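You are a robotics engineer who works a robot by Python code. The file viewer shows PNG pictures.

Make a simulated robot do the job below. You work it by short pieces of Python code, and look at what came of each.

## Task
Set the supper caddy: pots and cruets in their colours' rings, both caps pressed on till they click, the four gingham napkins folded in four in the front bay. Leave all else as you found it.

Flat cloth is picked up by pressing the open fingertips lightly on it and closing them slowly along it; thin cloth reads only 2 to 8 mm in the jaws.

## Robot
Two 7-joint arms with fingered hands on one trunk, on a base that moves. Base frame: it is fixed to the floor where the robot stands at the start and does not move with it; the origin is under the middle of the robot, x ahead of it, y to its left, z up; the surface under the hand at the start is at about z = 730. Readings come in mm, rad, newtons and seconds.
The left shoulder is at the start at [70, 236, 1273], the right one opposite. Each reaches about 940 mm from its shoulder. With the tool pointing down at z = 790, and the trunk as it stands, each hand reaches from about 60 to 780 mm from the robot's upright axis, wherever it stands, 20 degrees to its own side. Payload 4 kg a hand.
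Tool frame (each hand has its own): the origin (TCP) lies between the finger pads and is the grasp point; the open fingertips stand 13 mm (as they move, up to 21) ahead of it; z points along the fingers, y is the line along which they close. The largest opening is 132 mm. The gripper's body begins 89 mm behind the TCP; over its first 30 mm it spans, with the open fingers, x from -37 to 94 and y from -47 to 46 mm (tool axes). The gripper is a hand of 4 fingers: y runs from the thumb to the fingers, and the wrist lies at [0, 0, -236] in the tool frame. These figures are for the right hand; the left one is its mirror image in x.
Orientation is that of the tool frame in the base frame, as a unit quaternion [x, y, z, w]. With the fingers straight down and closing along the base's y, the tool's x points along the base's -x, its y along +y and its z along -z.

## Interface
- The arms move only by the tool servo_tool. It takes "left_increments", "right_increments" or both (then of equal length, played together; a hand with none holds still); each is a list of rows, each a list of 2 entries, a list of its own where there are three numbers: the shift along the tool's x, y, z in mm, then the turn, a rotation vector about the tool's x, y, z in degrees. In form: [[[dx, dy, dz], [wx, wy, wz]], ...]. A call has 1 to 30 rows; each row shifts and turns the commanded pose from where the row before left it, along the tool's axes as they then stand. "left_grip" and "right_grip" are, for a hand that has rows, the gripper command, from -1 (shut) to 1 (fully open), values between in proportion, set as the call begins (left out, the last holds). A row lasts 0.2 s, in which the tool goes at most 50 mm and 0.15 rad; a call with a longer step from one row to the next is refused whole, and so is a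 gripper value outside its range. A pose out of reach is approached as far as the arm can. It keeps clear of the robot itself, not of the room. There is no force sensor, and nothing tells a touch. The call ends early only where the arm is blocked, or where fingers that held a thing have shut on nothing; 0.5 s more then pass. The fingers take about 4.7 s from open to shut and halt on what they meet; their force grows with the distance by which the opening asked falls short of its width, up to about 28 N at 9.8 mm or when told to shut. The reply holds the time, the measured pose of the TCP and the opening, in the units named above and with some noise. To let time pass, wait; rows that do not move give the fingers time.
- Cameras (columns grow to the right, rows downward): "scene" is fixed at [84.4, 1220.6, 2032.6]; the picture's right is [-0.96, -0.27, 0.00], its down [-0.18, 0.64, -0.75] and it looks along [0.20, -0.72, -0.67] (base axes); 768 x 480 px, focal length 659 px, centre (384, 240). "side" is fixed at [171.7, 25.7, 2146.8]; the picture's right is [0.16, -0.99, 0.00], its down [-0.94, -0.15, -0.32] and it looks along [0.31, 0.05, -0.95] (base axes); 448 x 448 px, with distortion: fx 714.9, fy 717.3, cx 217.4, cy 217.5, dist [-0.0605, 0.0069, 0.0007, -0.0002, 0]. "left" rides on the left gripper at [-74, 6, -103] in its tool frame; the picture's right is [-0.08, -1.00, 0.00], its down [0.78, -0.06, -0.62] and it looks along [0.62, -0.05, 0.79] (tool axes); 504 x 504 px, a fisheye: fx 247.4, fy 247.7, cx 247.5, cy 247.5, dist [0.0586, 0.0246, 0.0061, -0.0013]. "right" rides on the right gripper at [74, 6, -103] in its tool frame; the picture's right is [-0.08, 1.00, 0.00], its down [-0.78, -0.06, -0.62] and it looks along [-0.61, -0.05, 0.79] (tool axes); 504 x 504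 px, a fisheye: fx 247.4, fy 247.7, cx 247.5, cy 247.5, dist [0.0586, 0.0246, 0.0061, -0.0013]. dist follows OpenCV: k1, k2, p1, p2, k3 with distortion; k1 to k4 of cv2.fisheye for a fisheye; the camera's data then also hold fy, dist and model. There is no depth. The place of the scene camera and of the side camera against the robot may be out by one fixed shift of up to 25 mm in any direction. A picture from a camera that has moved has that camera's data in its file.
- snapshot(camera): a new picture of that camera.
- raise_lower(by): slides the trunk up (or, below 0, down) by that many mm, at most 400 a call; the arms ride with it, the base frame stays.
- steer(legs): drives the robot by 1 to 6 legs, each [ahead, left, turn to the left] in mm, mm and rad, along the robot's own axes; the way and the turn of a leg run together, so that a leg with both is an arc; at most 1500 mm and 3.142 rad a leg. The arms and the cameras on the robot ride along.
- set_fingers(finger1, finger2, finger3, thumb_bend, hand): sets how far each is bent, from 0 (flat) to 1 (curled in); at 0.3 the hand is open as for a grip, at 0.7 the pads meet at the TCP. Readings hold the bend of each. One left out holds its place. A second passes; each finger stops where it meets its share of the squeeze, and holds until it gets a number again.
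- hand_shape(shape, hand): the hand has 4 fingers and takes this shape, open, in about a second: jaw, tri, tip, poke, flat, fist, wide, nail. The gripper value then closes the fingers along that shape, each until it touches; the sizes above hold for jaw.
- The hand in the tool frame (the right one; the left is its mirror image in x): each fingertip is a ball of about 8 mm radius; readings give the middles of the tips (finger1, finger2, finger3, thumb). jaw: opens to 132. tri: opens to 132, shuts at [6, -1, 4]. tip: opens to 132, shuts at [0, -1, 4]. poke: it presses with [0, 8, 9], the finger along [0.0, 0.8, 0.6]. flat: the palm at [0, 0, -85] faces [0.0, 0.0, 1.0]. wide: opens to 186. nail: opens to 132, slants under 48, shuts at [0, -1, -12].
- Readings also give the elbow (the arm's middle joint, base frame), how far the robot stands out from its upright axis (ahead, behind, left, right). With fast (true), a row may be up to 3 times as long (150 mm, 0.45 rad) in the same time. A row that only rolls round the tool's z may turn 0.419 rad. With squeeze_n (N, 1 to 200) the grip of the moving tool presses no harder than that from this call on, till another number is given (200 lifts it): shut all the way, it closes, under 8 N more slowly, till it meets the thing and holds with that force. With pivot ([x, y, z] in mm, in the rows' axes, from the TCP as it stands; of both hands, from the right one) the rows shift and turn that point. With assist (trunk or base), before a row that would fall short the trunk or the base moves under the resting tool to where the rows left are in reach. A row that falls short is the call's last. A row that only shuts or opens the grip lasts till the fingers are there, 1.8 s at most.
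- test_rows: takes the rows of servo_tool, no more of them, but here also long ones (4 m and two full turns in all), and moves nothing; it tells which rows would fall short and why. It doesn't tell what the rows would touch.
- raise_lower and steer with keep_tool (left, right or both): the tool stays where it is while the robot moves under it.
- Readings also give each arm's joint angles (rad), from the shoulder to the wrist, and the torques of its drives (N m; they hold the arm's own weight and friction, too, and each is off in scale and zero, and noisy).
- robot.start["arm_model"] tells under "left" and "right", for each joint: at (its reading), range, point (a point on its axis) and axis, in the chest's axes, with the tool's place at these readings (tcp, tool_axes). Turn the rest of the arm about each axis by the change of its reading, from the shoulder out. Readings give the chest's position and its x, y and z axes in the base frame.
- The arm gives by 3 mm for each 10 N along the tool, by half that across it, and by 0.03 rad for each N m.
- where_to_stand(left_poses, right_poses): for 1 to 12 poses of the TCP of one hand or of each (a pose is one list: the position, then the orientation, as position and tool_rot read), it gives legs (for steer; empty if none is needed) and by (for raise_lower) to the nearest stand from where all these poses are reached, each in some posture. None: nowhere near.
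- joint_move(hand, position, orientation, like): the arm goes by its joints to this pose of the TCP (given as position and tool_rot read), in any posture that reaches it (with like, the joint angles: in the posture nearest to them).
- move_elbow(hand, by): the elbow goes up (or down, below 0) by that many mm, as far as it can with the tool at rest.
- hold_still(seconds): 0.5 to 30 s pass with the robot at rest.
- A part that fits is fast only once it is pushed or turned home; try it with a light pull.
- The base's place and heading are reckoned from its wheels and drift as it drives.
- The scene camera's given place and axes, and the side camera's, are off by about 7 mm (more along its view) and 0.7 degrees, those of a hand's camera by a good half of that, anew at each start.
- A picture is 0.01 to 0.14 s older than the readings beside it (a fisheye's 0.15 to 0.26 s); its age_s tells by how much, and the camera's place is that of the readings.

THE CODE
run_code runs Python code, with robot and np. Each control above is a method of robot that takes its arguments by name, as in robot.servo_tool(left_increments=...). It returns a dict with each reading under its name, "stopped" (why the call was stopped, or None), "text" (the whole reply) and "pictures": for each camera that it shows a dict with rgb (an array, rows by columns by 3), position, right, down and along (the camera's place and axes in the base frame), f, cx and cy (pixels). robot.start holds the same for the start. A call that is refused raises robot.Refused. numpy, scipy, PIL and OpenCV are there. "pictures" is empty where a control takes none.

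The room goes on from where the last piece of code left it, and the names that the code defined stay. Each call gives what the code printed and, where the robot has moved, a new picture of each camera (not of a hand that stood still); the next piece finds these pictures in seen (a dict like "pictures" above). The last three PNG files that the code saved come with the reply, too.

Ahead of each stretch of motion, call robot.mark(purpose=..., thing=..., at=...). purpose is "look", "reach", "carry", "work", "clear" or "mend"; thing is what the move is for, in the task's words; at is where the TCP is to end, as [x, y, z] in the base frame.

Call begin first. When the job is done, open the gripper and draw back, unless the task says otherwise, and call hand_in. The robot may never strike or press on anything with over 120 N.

Request:
begin()

```text
The code runs in /workdir/runs/start0.
clock: 0.0
left_position: [442.4, 200.7, 1092.4]
left_tool_rot: [-0.004, 1.0, 0.001, -0.003]
left_gripper_width: 132.0
left_shape: jaw
left_bend: [0.3, 0.3, 0.3, 0.3]
left_fingertips: [[-23.0, 73.9, 4.6], [-0.2, 73.9, 4.9], [23.0, 73.9, 5.2], [0.0, -75.9, 4.3]]
left_joint angles: [2.386, 0.684, -2.155, 2.149, -1.223, 0.501, -1.768]
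left_joint torques: [14.88, -4.08, 6.15, -3.71, -0.03, -0.04, 0.09]
left_elbow: [278.0, 435.0, 1468.9]
right_position: [451.9, -181.2, 1128.4]
right_tool_rot: [0.004, 1.0, 0.0, -0.001]
right_gripper_width: 132.0
right_shape: jaw
right_bend: [0.3, 0.3, 0.3, 0.3]
right_fingertips: [[22.8, 73.7, 5.4], [-0.3, 74.0, 5.1], [-23.4, 74.2, 5.3], [0.7, -74.8, 4.0]]
right_joint angles: [2.457, 0.611, -2.152, 2.084, -1.211, 0.6, 1.379]
right_joint torques: [14.11, -3.25, 6.61, -4.28, 0.03, 0.08, 0.08]
right_elbow: [273.0, -413.0, 1494.1]
trunk travel left (down, up): [-752.0, 188.0]
robot x, y, heading: [1.5, 0.3, -0.002]
stands out: [540.0, 290.0, 510.0, 490.0]
chest position: [4.1, 0.1, 1272.7]
chest axes: [[1.0, 0.0, -0.0031], [0.0, 1.0, -0.0001], [0.0031, 0.0001, 1.0]]
at 0 s; pictures: scene, right, left, side
```

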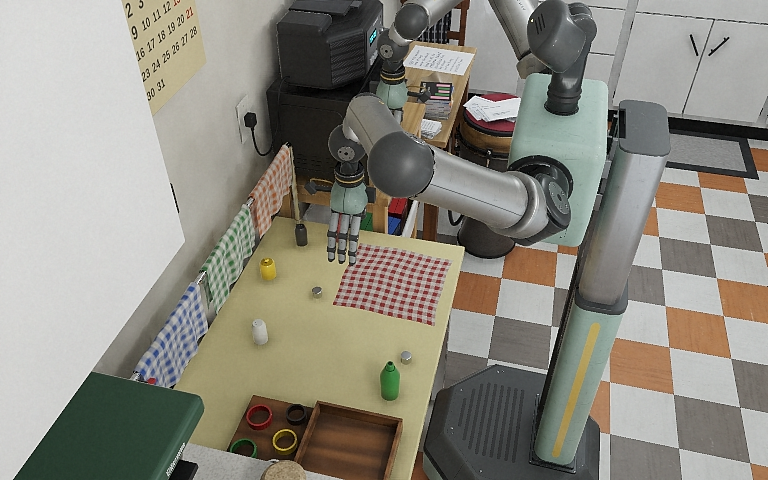

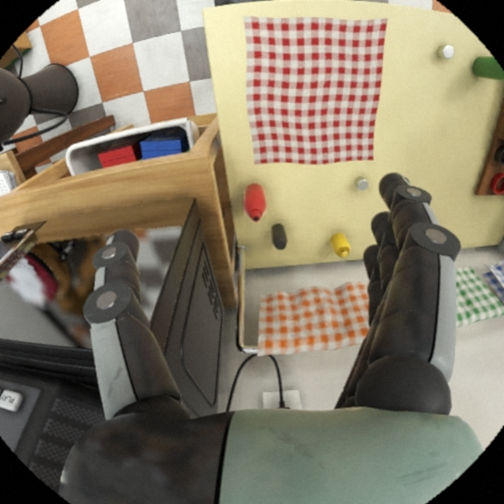

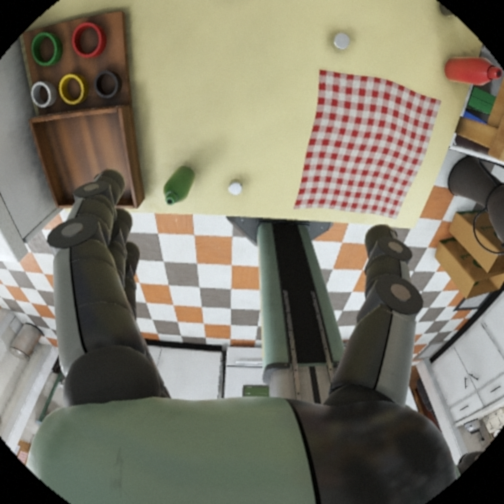

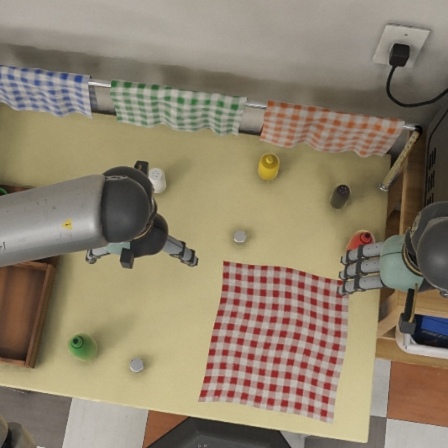

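```python
import numpy as np, cv2, os
from PIL import Image
print(robot.start.keys())
for k,v in robot.start['pictures'].items():
    print(k, {kk:(vv if kk!='rgb' else vv.shape) for kk,vv in v.items()})
print(robot.start['arm_model'])
P0=robot.start['pictures']
def up(img,s=2,box=None):
    if box is not None:
        x0,y0,x1,y1=box; img=img[y0:y1,x0:x1]
    return cv2.resize(img,None,fx=s,fy=s,interpolation=cv2.INTER_CUBIC)
def save(name,img): Image.fromarray(img).save(name)
save('a.png',up(P0['scene']['rgb'],3,(110,120,490,480)))
save('b.png',up(P0['side']['rgb'],3))
save('c.png',up(P0['left']['rgb'],3,(0,0,504,260)))
print(os.getcwd())
```

```text
dict_keys(['stopped', 'text', 'clock', 'left_position', 'left_tool_rot', 'left_gripper_width', 'left_shape', 'left_bend', 'left_fingertips', 'left_joint angles', 'left_joint torques', 'left_elbow', 'right_position', 'right_tool_rot', 'right_gripper_width', 'right_shape', 'right_bend', 'right_fingertips', 'right_joint angles', 'right_joint torques', 'right_elbow', 'trunk travel left (down, up)', 'robot x, y, heading', 'stands out', 'chest position', 'chest axes', 'pictures', 'arm_model'])
scene {'position': array([  84.4, 1220.6, 2032.6]), 'right': array([-0.9619, -0.2735,  0.    ]), 'down': array([-0.182 ,  0.6401, -0.7464]), 'along': array([ 0.2042, -0.7179, -0.6655]), 'f': 659.4, 'cx': 384.0, 'cy': 240.0, 'age_s': 0.038, 'rgb': (480, 768, 3)}
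right {'position': array([ 377.9, -173.9, 1231.7]), 'right': array([ 0.0856,  0.9963, -0.001 ]), 'down': array([ 0.7855, -0.067 ,  0.6152]), 'along': array([ 0.6129, -0.0534, -0.7883]), 'f': 247.4, 'cx': 247.5, 'cy': 247.5, 'fy': 247.7, 'dist': array([ 0.0586,  0.0246,  0.0061, -0.0013]), 'model': 'fisheye', 'age_s': 0.213, 'rgb': (504, 504, 3)}
left {'position': array([ 516.7,  207.6, 1195.4]), 'right': array([ 0.0846, -0.9964, -0.0021]), 'down': array([-0.7795, -0.0675,  0.6226]), 'along': array([-0.6206, -0.0512, -0.7825]), 'f': 247.4, 'cx': 247.5, 'cy': 247.5, 'fy': 247.7, 'dist': array([ 0.0586,  0.0246,  0.0061, -0.0013]), 'model': 'fisheye', 'age_s': 0.199, 'rgb': (504, 504, 3)}
side {'position': array([ 171.7,   25.7, 2146.8]), 'right': array([ 0.1588, -0.9873,  0.    ]), 'down': array([-0.9368, -0.1506, -0.3159]), 'along': array([ 0.3119,  0.0502, -0.9488]), 'f': 714.9, 'cx': 217.4, 'cy': 217.5, 'fy': 717.3, 'dist': array([-0.0605,  0.0069,  0.0007, -0.0002,  0.    ]), 'model': 'radial', 'age_s': 0.044, 'rgb': (448, 448, 3)}
{'left': {'at': [2.38621, 0.68487, -2.15478, 2.1478, -1.22365, 0.50021, -1.76872], 'range': [[-1.15192, 2.96706], [-0.40143, 2.56563], [-2.56563, 2.56563], [0.03491, 2.51327], [-1.46608, 1.46608], [-2.00713, 2.00713], [-3.00197, 3.00197]], 'point': [[66.0, 162.1, 0.5], [66.0, 235.3, 0.5], [121.1, 301.3, 59.5], [273.8, 434.8, 197.3], [399.1, 191.9, 127.8], [435.8, 199.8, 58.9], [435.7, 199.9, 3.9]], 'axis': [[0.0, -1.0, -0.0001], [-0.7302, -0.0001, 0.6832], [-0.5292, -0.6325, -0.5656], [0.3709, 0.4271, -0.8246], [-0.8598, -0.1776, -0.4787], [-0.2038, 0.979, 0.0029], [0.0015, -0.0027, 1.0]], 'slides': [False, False, False, False, False, False, False], 'tcp': [435.4, 200.4, -177.4], 'tool_axes': [[-1.0, -0.0073, 0.0015], [-0.0073, 1.0, 0.0027],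 [-0.0015, 0.0027, -1.0]]}, 'right': {'at': [2.45742, 0.61174, -2.15129, 2.08357, -1.21196, 0.5997, 1.37881], 'range': [[-1.15192, 2.96706], [-0.40143, 2.56563], [-2.56563, 2.56563], [0.03491, 2.51327], [-1.46608, 1.46608], [-2.00713, 2.00713], [-3.00197, 3.00197]], 'point': [[66.0, -162.4, 0.5], [66.0, -235.7, 0.5], [119.7, -295.5, 66.7], [267.9, -413.7, 222.3], [400.2, -172.8, 159.5], [443.9, -181.6, 94.9], [444.1, -181.5, 39.9]], 'axis': [[0.0, -1.0, -0.0001], [0.777, 0.0001, -0.6296], [0.5154, -0.5743, 0.636], [-0.4514, 0.4489, 0.7712], [0.8065, -0.1646, 0.5679], [0.199, 0.98, 0.0013], [0.0043, 0.0005, -1.0]], 'slides': [False, False, False, False, False, False, False], 'tcp': [444.9, -181.5, -141.5], 'tool_axes': [[-1.0, 0.0083, -0.0043], [0.0083, 1.0, 0.0005], [0.0043, 0.0005, -1.0]]}}
/workdir/runs/start0
at 0 s; pictures: a.png, b.png, c.png
```

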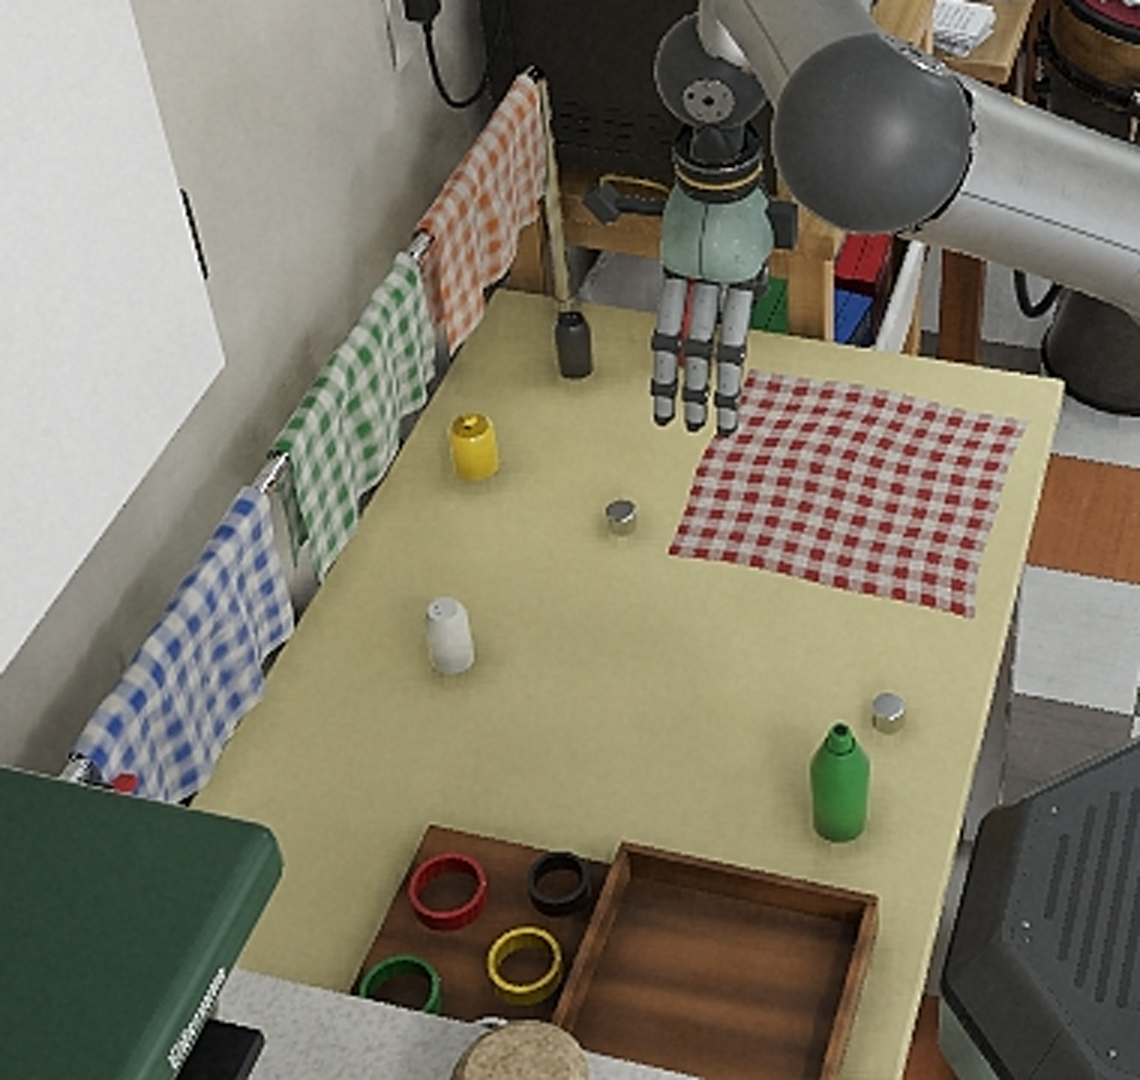

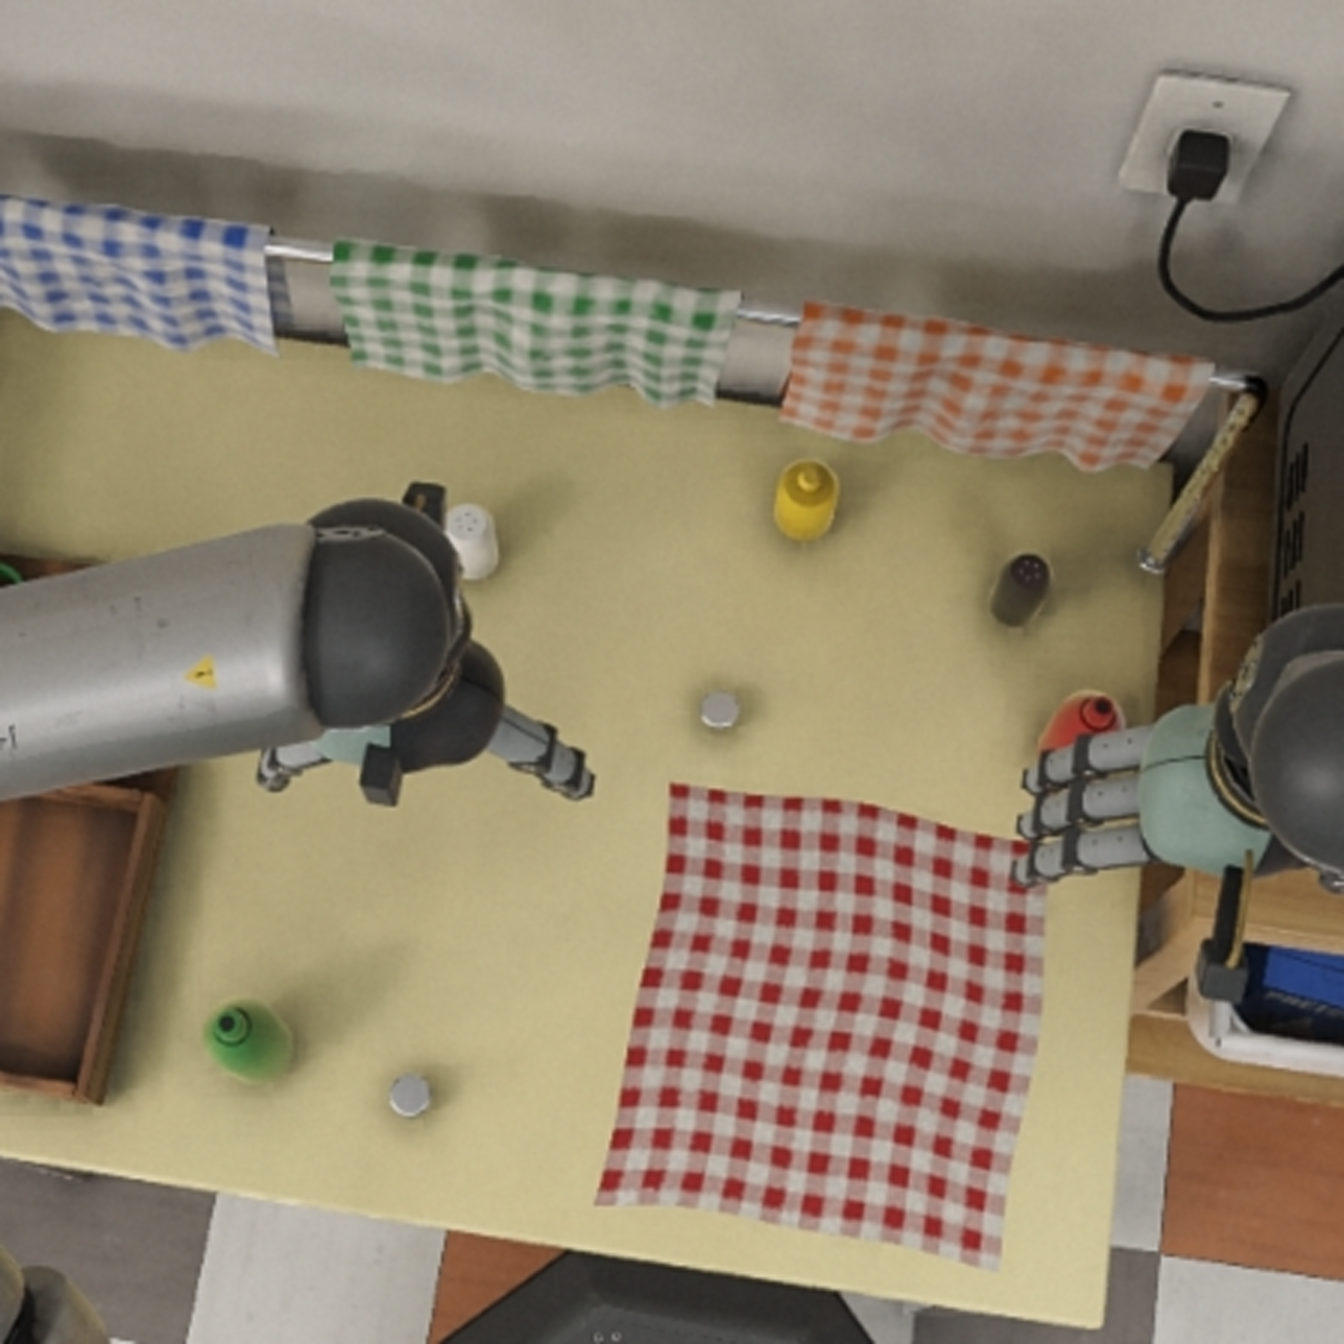

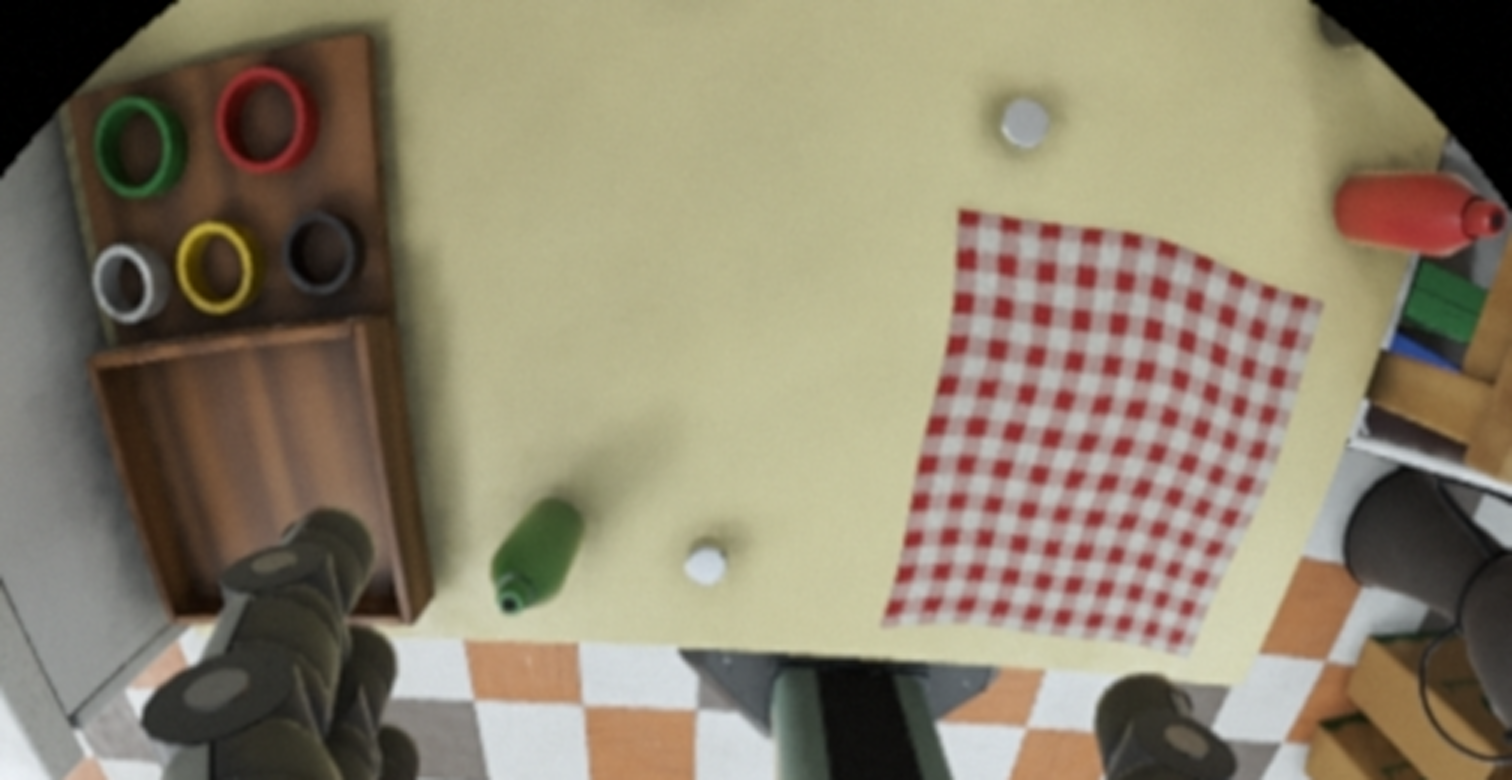

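```python
from scipy.spatial.transform import Rotation as Rot
from scipy.optimize import least_squares
np.set_printoptions(precision=1,suppress=True,linewidth=160)
def camR(c): return np.stack([c['right'],c['down'],c['along']],1)
def proj(c,P):
    P=np.atleast_2d(np.asarray(P,float)); X=(P-c['position'])@camR(c)
    fx=c['f']; fy=c.get('fy',fx); m=c.get('model')
    if m=='fisheye':
        r=np.hypot(X[:,0],X[:,1])+1e-12; th=np.arctan2(r,X[:,2]); k=c['dist']
        td=th*(1+k[0]*th**2+k[1]*th**4+k[2]*th**6+k[3]*th**8)
        u=X[:,0]/r*td; v=X[:,1]/r*td
    else:
        x=X[:,0]/X[:,2]; y=X[:,1]/X[:,2]
        if m=='radial':
            k1,k2,p1,p2,k3=c['dist']; r2=x*x+y*y; s=1+k1*r2+k2*r2**2+k3*r2**3
            u=x*s+2*p1*x*y+p2*(r2+2*x*x); v=y*s+p1*(r2+2*y*y)+2*p2*x*y
        else: u,v=x,y
    return np.stack([u*fx+c['cx'],v*fy+c['cy']],1)
def ray(c,uv):
    fx=c['f']; fy=c.get('fy',fx); m=c.get('model')
    u=(uv[0]-c['cx'])/fx; v=(uv[1]-c['cy'])/fy
    if m=='fisheye':
        td=np.hypot(u,v)+1e-12; k=c['dist']; th=td
        for _ in range(30):
            f=th*(1+k[0]*th**2+k[1]*th**4+k[2]*th**6+k[3]*th**8)-td
            df=1+3*k[0]*th**2+5*k[1]*th**4+7*k[2]*th**6+9*k[3]*th**8
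            th-=f/df
        d=np.array([u/td*np.sin(th),v/td*np.sin(th),np.cos(th)])
    else:
        x,y=u,v
        if m=='radial':
            k1,k2,p1,p2,k3=c['dist']
            for _ in range(20):
                r2=x*x+y*y; s=1+k1*r2+k2*r2**2+k3*r2**3
                x=(u-2*p1*x*y-p2*(r2+2*x*x))/s; y=(v-p1*(r2+2*y*y)-2*p2*x*y)/s
        d=np.array([x,y,1.])
    d=camR(c)@d
    return d/np.linalg.norm(d)
def onz(c,uv,z):
    d=ray(c,uv); return c['position']+d*(z-c['position'][2])/d[2]
def onx(c,uv,x):
    d=ray(c,uv); return c['position']+d*(x-c['position'][0])/d[0]
def tri(obs):
    A=np.zeros((3,3)); b=np.zeros(3)
    for c,uv in obs:
        d=ray(c,uv); M=np.eye(3)-np.outer(d,d); A+=M; b+=M@c['position']
    p=np.linalg.solve(A,b)
    return p,[np.linalg.norm((np.eye(3)-np.outer(ray(c,uv),ray(c,uv)))@(p-c['position'])) for c,uv in obs]
def ortho(c,xr,yr,z,res=1.0):
    # top view, x up, y left
    xs=np.arange(xr[1],xr[0],-res); ys=np.arange(yr[1],yr[0],-res)
    X,Y=np.meshgrid(xs,ys,indexing='ij')
    uv=proj(c,np.stack([X.ravel(),Y.ravel(),np.full(X.size,z)],1)).reshape(X.shape+(2,)).astype(np.float32)
    return cv2.remap(c['rgb'],uv[...,0],uv[...,1],cv2.INTER_CUBIC)
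def grid(img,xr,yr,res,step=50):
    img=img.copy(); ov=img.copy()
    for x in range(int(np.ceil(xr[0]/step))*step,int(xr[1])+1,step):
        r=int(round((xr[1]-x)/res)); cv2.line(ov,(0,r),(img.shape[1],r),(0,255,255),1); cv2.putText(img,str(x),(2,r-2),0,0.45,(0,0,255),1); cv2.putText(ov,str(x),(2,r-2),0,0.45,(0,0,255),1)
    for y in range(int(np.ceil(yr[0]/step))*step,int(yr[1])+1,step):
        q=int(round((yr[1]-y)/res)); cv2.line(ov,(q,0),(q,img.shape[0]),(0,255,255),1); cv2.putText(img,str(y),(q+2,12),0,0.45,(0,0,255),1); cv2.putText(ov,str(y),(q+2,12),0,0.45,(0,0,255),1)
    return cv2.addWeighted(img,0.65,ov,0.35,0)
def og(c,xr,yr,z,res=1.0,step=50): return grid(ortho(c,xr,yr,z,res),xr,yr,res,step)
save('a.png',og(P0['side'],(200,950),(-350,750),730,0.8))
save('b.png',og(P0['left'],(200,950),(-350,750),730,0.8))
save('c.png',og(P0['right'],(200,950),(-350,750),730,0.8))
```

```text
at 0 s; pictures: a.png, b.png, c.png
```

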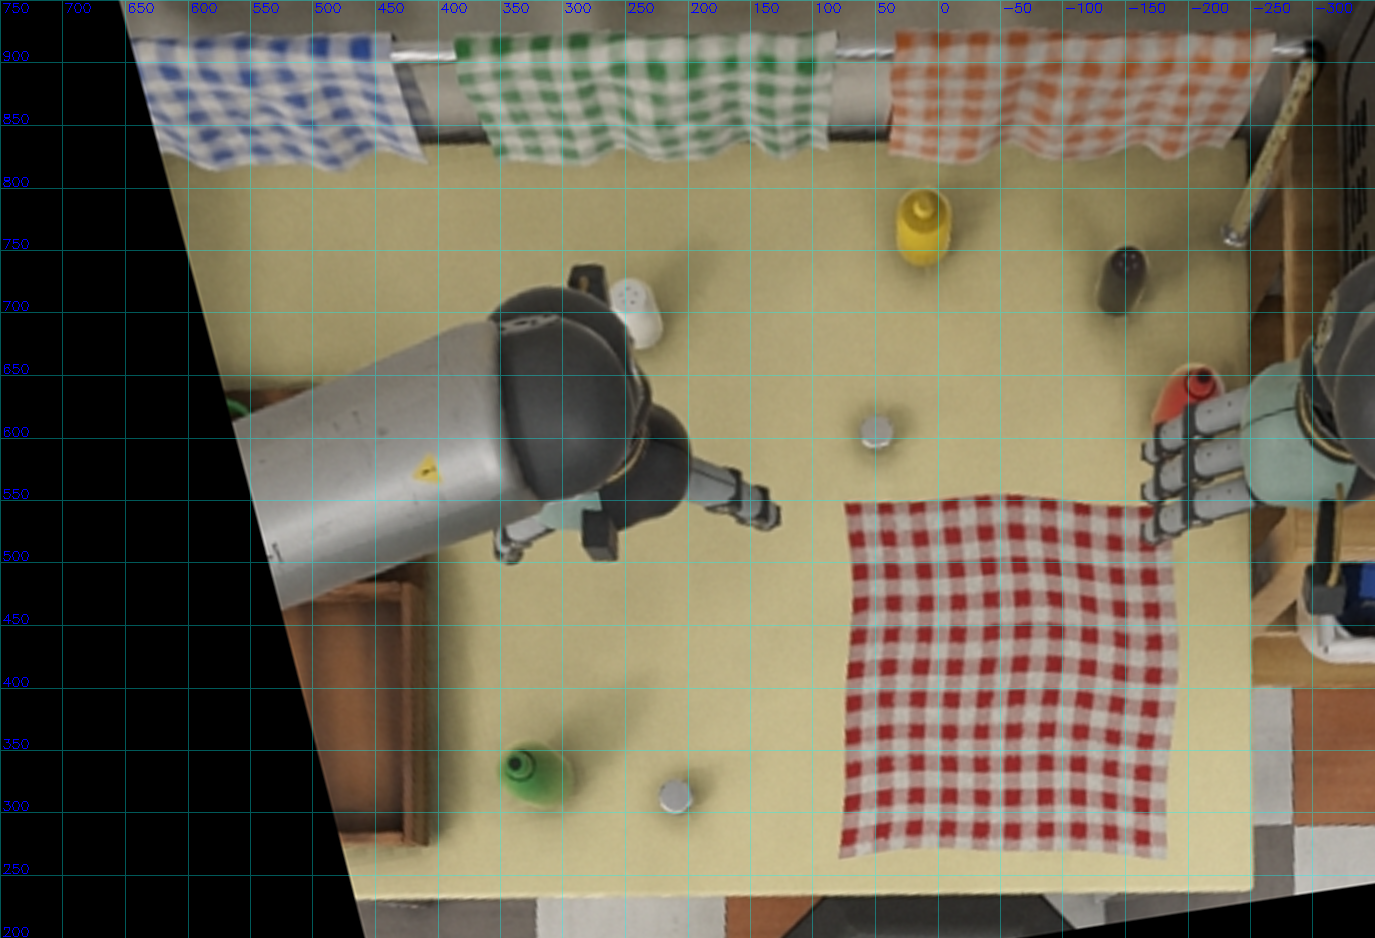

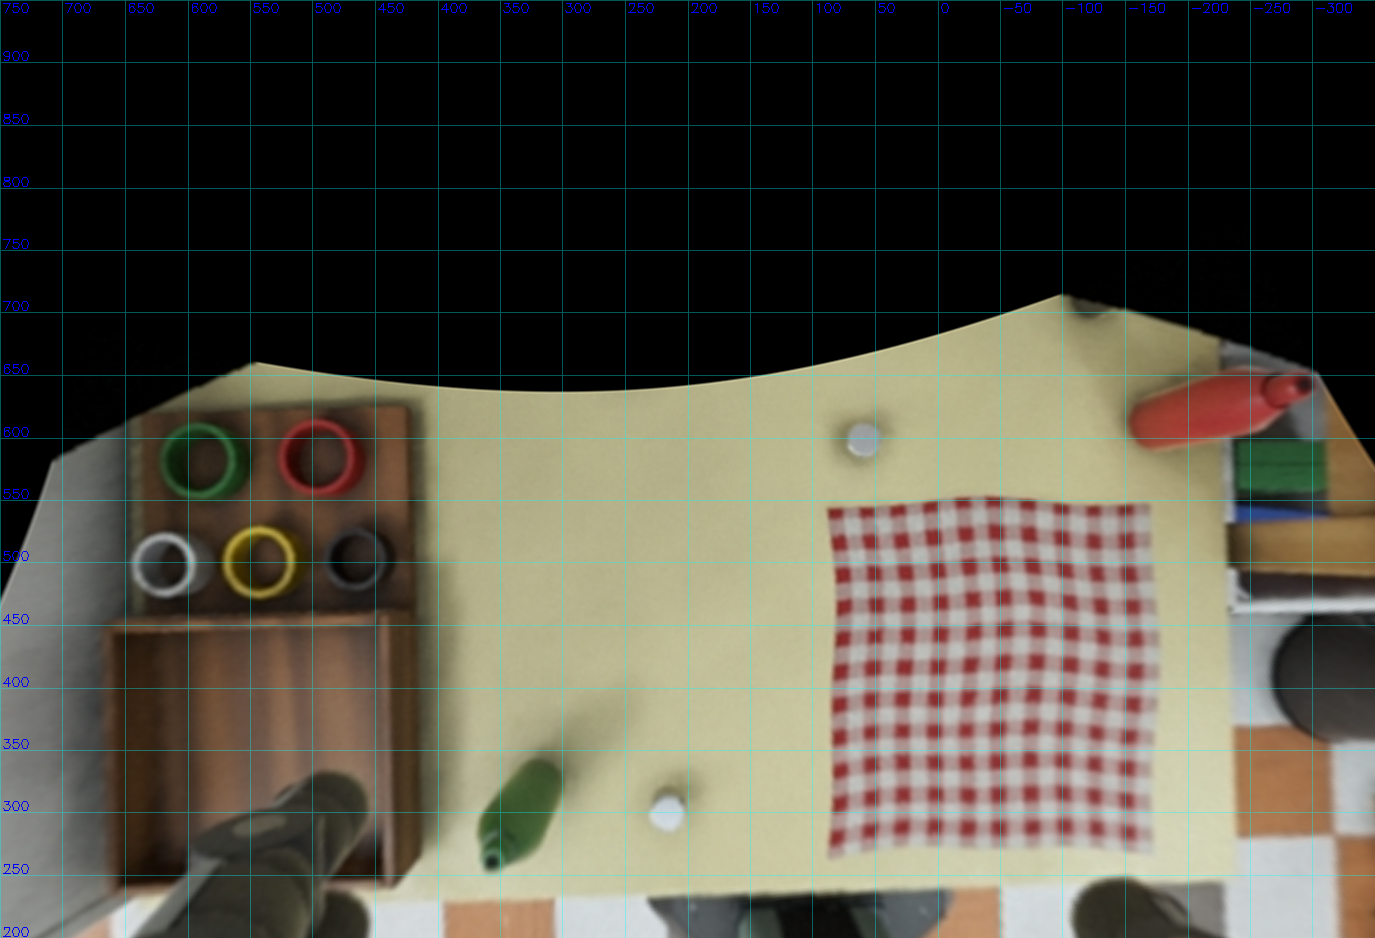

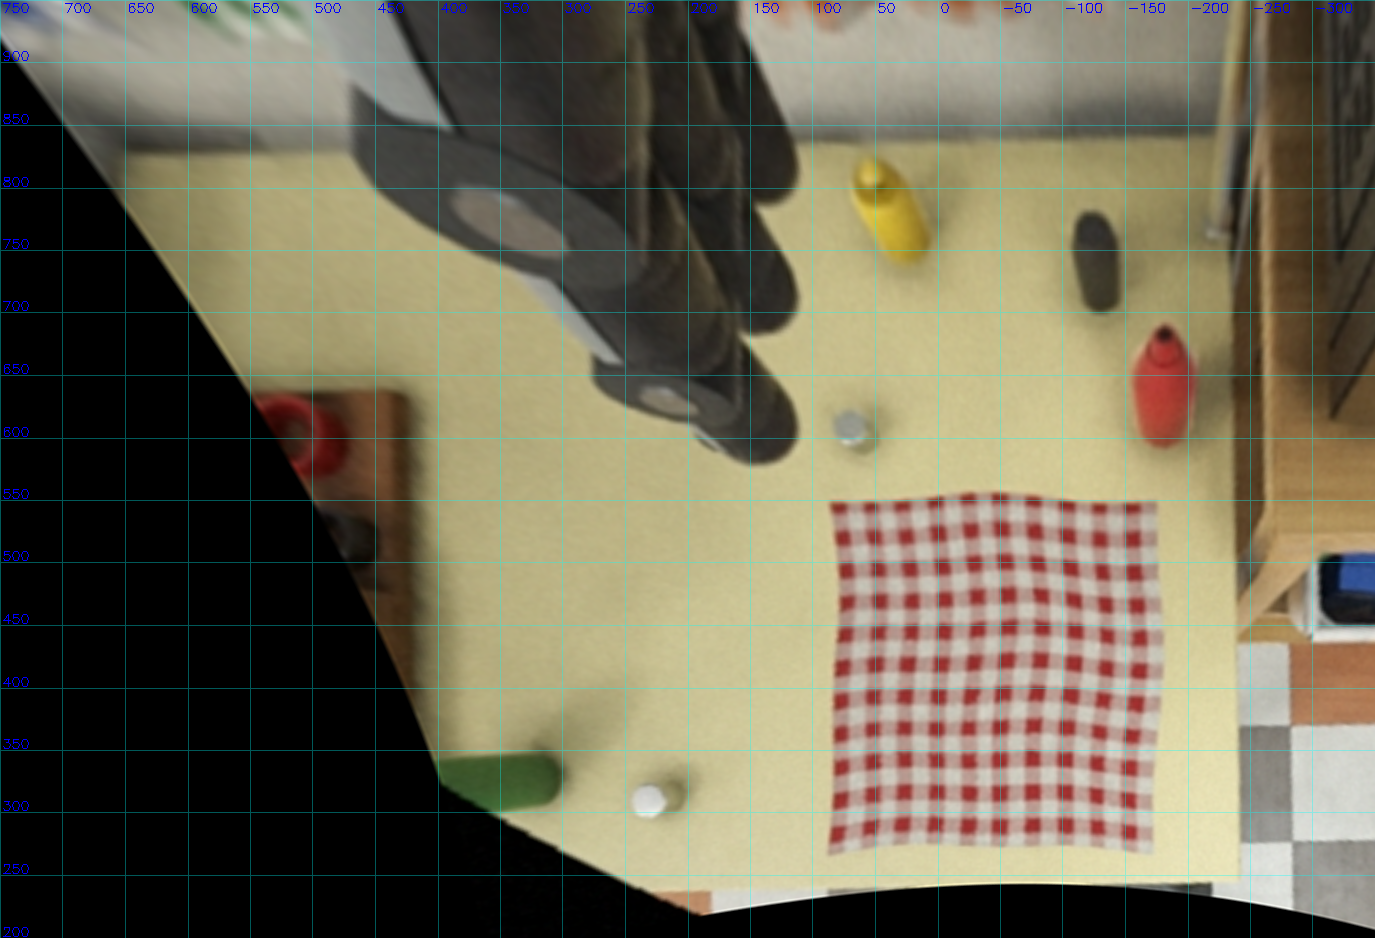

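```python
save('a.png',og(P0['scene'],(200,950),(-350,750),730,0.8))
save('b.png',up(P0['scene']['rgb'],2))
save('c.png',up(P0['right']['rgb'],4,(200,0,504,380)))
```

```text
at 0 s; pictures: a.png, b.png, c.png
```

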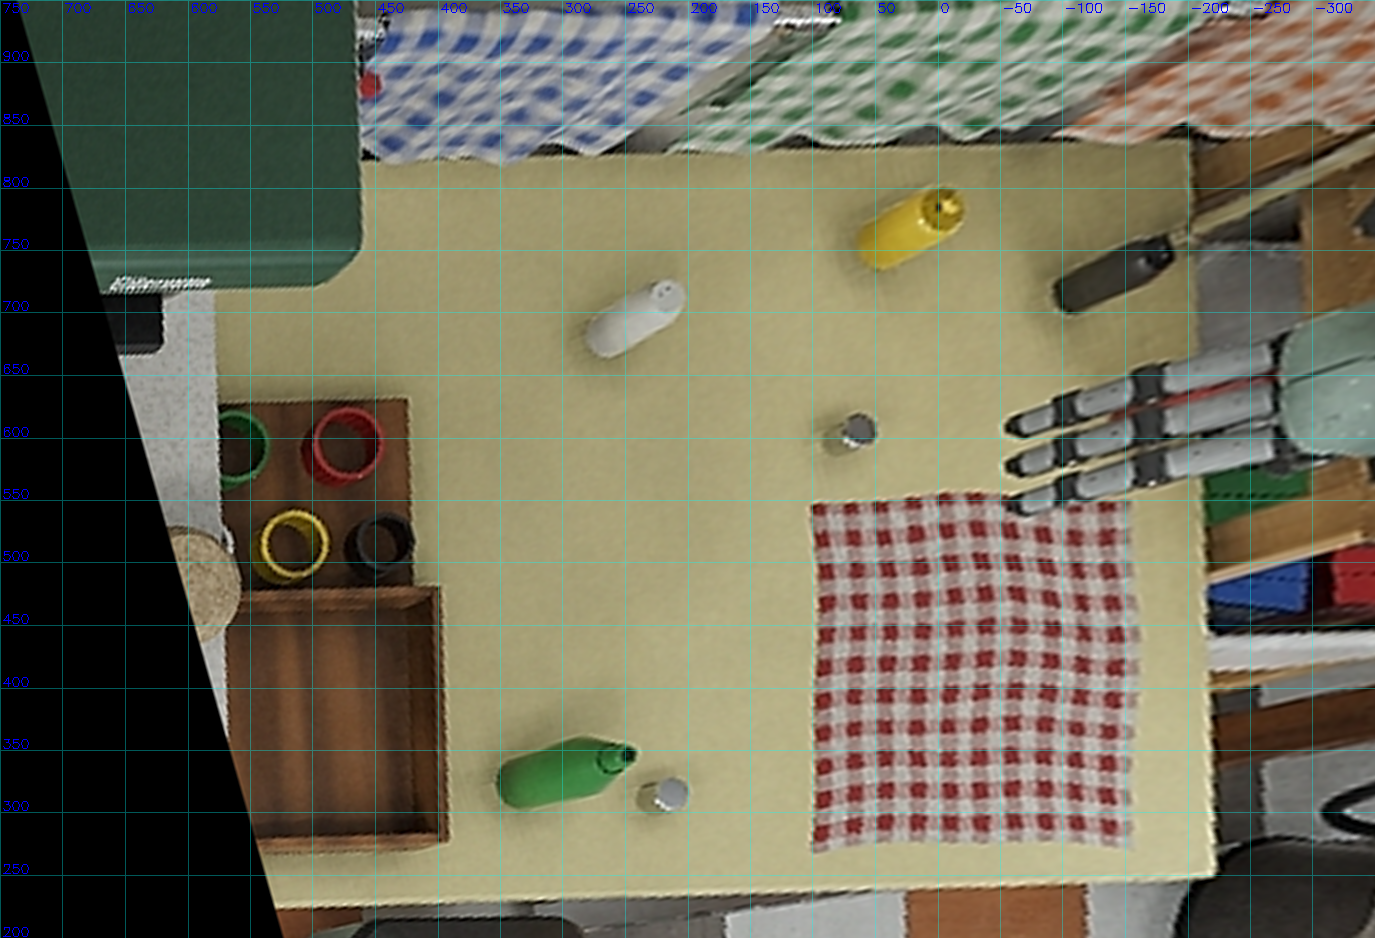

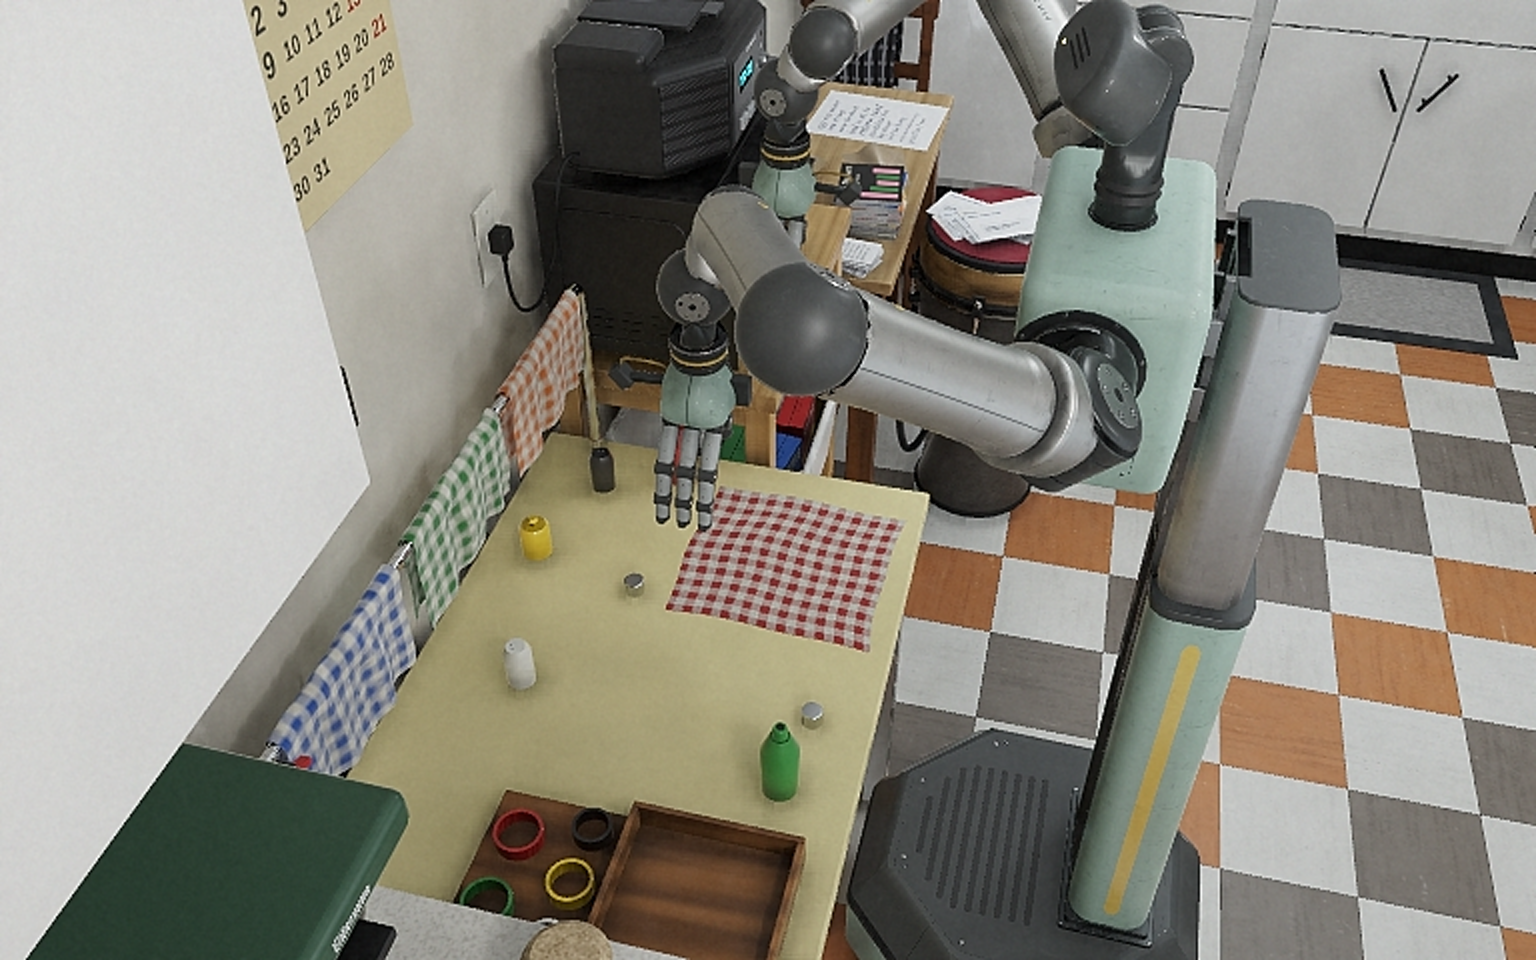

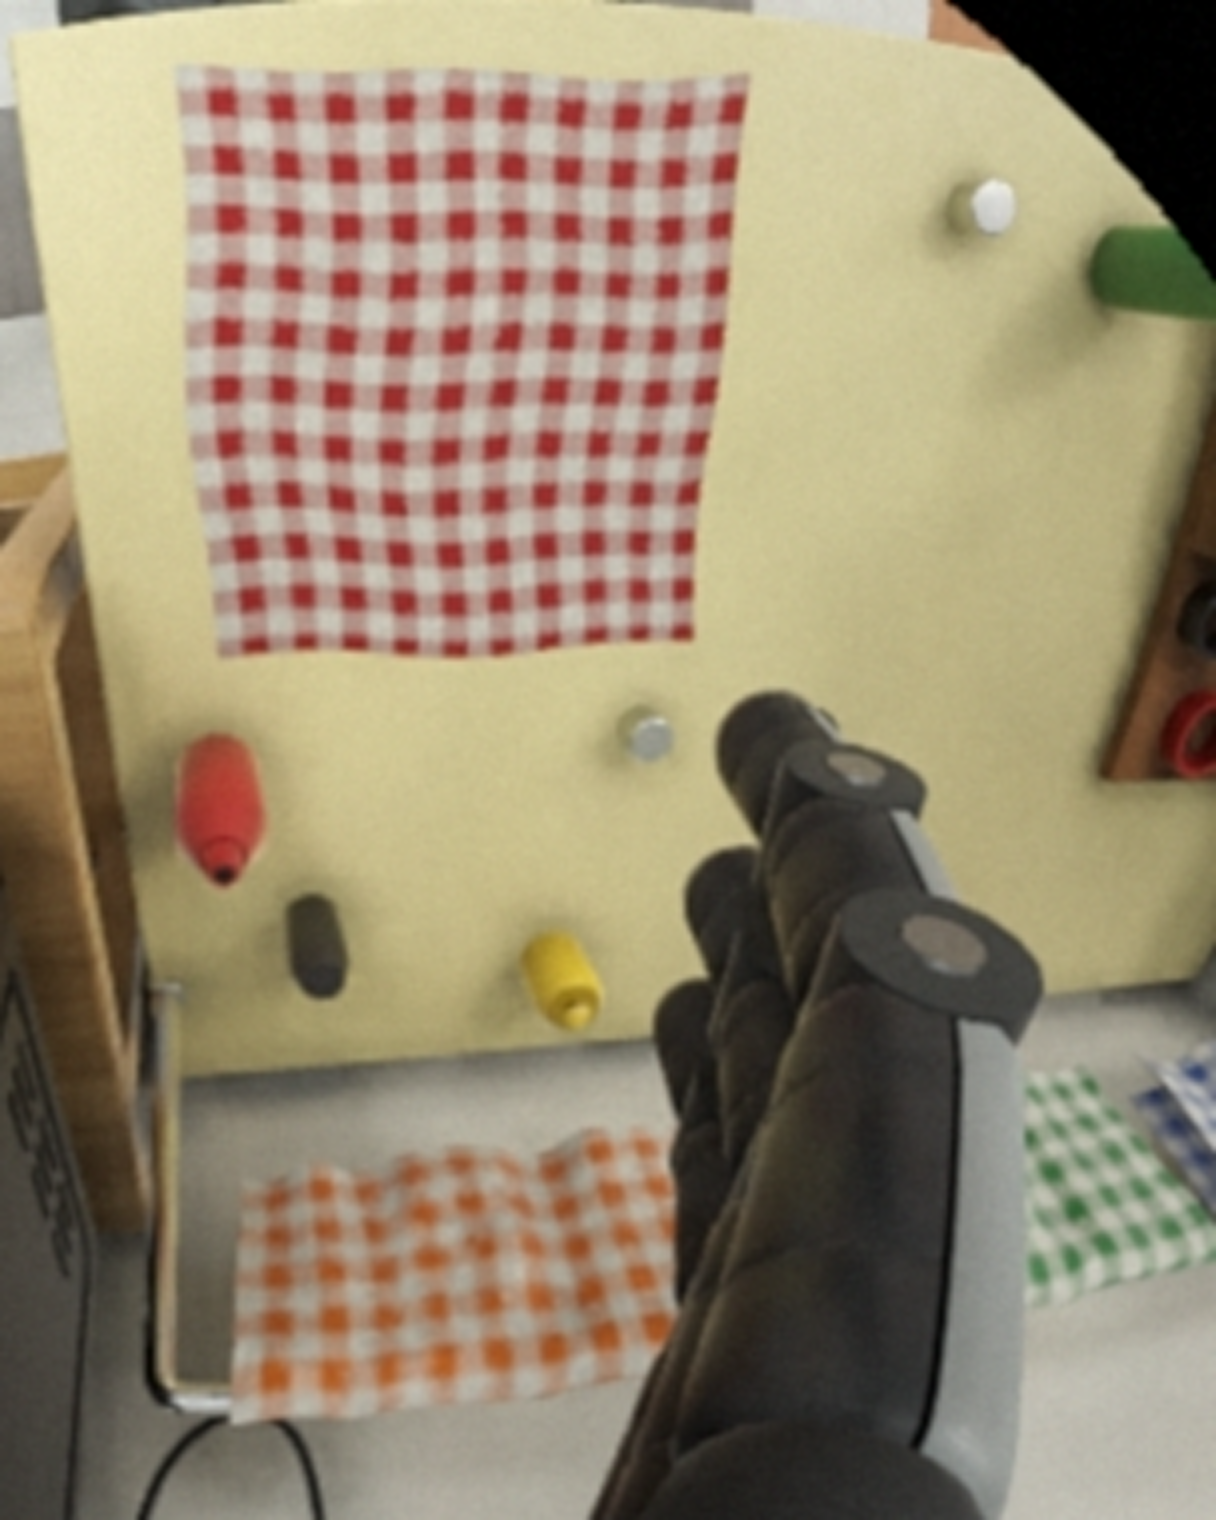

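```python
from scipy import ndimage as ndi
def redblobs(c,xr=(250,580),yr=(-210,130),z=730):
    o=ortho(c,xr,yr,z,0.5).astype(float)
    g=ndi.gaussian_filter(o[...,1]+o[...,2],7)
    mn=(g==ndi.minimum_filter(g,31))
    r=ndi.gaussian_filter(o[...,0]-o[...,1],5)
    pts=[]
    for i,j in zip(*np.nonzero(mn&(r>45))):
        pts.append([xr[1]-i*0.5,yr[1]-j*0.5,z])
    return np.array(pts)
B={k:redblobs(P0[k]) for k in P0}
for k in B: print(k,len(B[k]))
off={'right':(0,0),'left':(-1,0),'side':(-1,-14),'scene':(0,17)}
tracks=[]
for p in B['right']:
    if not(280<p[0]<535 and -140<p[1]<65): continue
    t={'right':proj(P0['right'],p)[0]}
    for k in ['left','side','scene']:
        d=np.linalg.norm(B[k][:,:2]-(p[:2]+off[k]),axis=1); i=d.argmin()
        if d[i]<8: t[k]=proj(P0[k],B[k][i])[0]
    if len(t)>=3: tracks.append(t)
print(len(tracks))
def o2uv(k,px,py): # from the ortho pictures above
    return proj(P0[k],[950-py*0.8,750-px*0.8,730])[0]
named={
'capA':{'side':(876,431),'left':(863,440),'right':(849,426),'scene':(860,430)},
'capB':{'side':(676,797),'left':(667,814),'right':(648,801),'scene':(671,794)},
'gtip':{'side':(514,764),'left':(492,862),'scene':(628,754)},
'rtip':{'side':(1203,377),'left':(1302,385),'right':(1164,333)},
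'salt':{'side':(630,296),'scene':(667,295)},
'must':{'side':(925,205),'right':(870,174),'scene':(941,205)},
'pep':{'side':(1128,261),'right':(1093,226),'scene':(1158,253)},
'tabNR':{'side':(1253,890),'left':(1235,882),'right':(1241,882),'scene':(1215,877)},
'tabFR':{'side':(1245,141),'scene':(1191,139)},
'cadFR':{'left':(408,403),'right':(386,390),'scene':(408,399)},
'bayNR':{'side':(413,844),'left':(392,888),'scene':(449,841)},
'bayFR':{'side':(417,583),'left':(389,613),'scene':(441,587)},
'rred':{'left':(317,457),'scene':(349,443)},
'ryel':{'left':(259,562),'scene':(294,545)},
'rblk':{'left':(356,559),'scene':(385,542)},
'postbase':{'side':(1234,237),'right':(1218,234)},
}
NT={n:{k:o2uv(k,*v) for k,v in d.items()} for n,d in named.items()}
NT['railR']={'side':np.array([1253,385])/3-0.33,'scene':np.array([110+535/3,120+72/3])-0.33,'right':np.array([200+165/4,1397/4])-0.37}
NT['orangeL']={'side':np.array([803,315])/3-0.33,'scene':np.array([110+424/3,120+233/3])-0.33}
NT['blueR']={'side':np.array([268,243])/3-0.33,'scene':np.array([110+259/3,120+489/3])-0.33}
NT['greenL']={'side':np.array([333,252])/3-0.33,'scene':np.array([110+279/3,120+453/3])-0.33}
allT=tracks+list(NT.values()); names=[None]*len(tracks)+list(NT.keys())
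cams=['left','right','side','scene']
def adj(c,d):
    c=dict(c); R=Rot.from_rotvec(d[3:6]).as_matrix()
    c['position']=c['position']+d[:3]
    for a in ['right','down','along']: c[a]=R@c[a]
    return c
X0=np.array([tri([(P0[k],uv) for k,uv in t.items()])[0] for t in allT])
def res(x):
    D=x[:24].reshape(4,6); sh=x[24:27]; zt=x[27]; X=x[28:].reshape(-1,3); r=[]
    for i,k in enumerate(cams):
        c=adj(P0[k],D[i]); idx=[j for j,t in enumerate(allT) if k in t]
        uv=np.array([allT[j][k] for j in idx]); w=np.array([1/0.8 if names[j] is None else 1/0.5 for j in idx])
        r.append(((proj(c,X[idx])-uv)*w[:,None]).ravel())
        if i<2: r+= [D[i,:3]/3.5,D[i,3:]/0.005]
        else: r+= [(D[i,:3]-sh)/5,D[i,3:]/0.008]
    r.append(sh/12)
    r.append((X[:len(tracks),2]-(zt+2))/1.5)
    for n in ['tabNR','tabFR','postbase']: r.append([(X[names.index(n),2]-zt)/1.5])
    r.append([(zt-730)/5])
    return np.concatenate([np.ravel(a) for a in r])
x0=np.concatenate([np.zeros(27),[730],X0.ravel()])
s=least_squares(res,x0,loss='soft_l1',x_scale='jac',max_nfev=40)
D=s.x[:24].reshape(4,6); X=s.x[28:].reshape(-1,3)
for i,k in enumerate(cams): print(k,D[i,:3],np.degrees(D[i,3:]).round(2).tolist())
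print('zt',s.x[27],'rms',np.sqrt(np.mean(s.fun**2)))
C0={k:adj(P0[k],D[i]) for i,k in enumerate(cams)}
for n in NT: print(n,X[names.index(n)],np.array(tri([(C0[k],uv) for k,uv in NT[n].items()])[1]))
```

```text
scene 107
right 110
left 110
side 110
80
left [-0.5 -1.2  3.7] [0.04, -0.38, -0.3]
right [ 0.4  0.5 -1.2] [-0.06, 0.17, 0.17]
side [ 2.5 12.  -5.4] [-0.16, 0.06, 0.69]
scene [ 0.4 10.1  4.9] [-0.38, -0.19, -0.52]
zt 726.3891230276801 rms 0.2736332542773197
capA [598.2  62.1 747.5] [0.4 1.  0.2 0.5]
capB [309.1 216.1 747.4] [0.4 0.6 0.4 0.5]
gtip [322.7 322.1 841.4] [0.7 0.6 0.2]
rtip [ 613.4 -179.   840.7] [0.5 0.4 0.7]
salt [686.  249.7 791.4] [0.4 0.4]
must [760.1  27.7 784.3] [2.2 1.5 1.4]
pep [ 716.3 -129.5  793.8] [0.5 0.6 0.6]
tabNR [ 242.2 -243.5  726.1] [0.2 0.9 0.6 0.2]
tabFR [ 840.9 -229.9  726.6] [0.7 0.7]
cadFR [628.8 419.4 741.7] [2.3 2.  0.6]
bayNR [268.7 414.3 777. ] [1.3 1.  0.7]
bayFR [468.1 416.3 775.3] [2.  1.7 0.7]
rred [584.8 478.8 760.9] [0.8 0.8]
ryel [505.6 522.9 760.4] [0.3 0.3]
rblk [507.5 450.3 759.5] [0.4 0.4]
postbase [ 763.6 -222.6  726.1] [0.6 0.6]
railR [ 763.7 -217.2 1015.4] [0.5 0.4 0.5]
orangeL [ 758.6   47.4 1022. ] [0. 0.]
blueR [ 747.9  363.4 1026.8] [1.2 1.2]
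greenL [ 750.2  324.9 1025.7] [0.1 0.1]
at 0 s; pictures: none, as the robot has not moved
```

```python
DC={k:D[i].copy() for i,k in enumerate(cams)}
def fixcam(c,k):
    return adj(c,DC[k]) if k in('side','scene') else c
save('a.png',og(C0['left'],(230,680),(380,720),760,0.4,20))
save('b.png',og(C0['scene'],(230,680),(380,720),760,0.4,20))
save('c.png',np.hstack([up(P0['left']['rgb'],4,(0,0,150,330)),np.pad(up(P0['scene']['rgb'],3,(60,340,340,480)),((0,1320-420),(0,0),(0,0)))]))
```

```text
at 0 s; pictures: a.png, b.png, c.png
```

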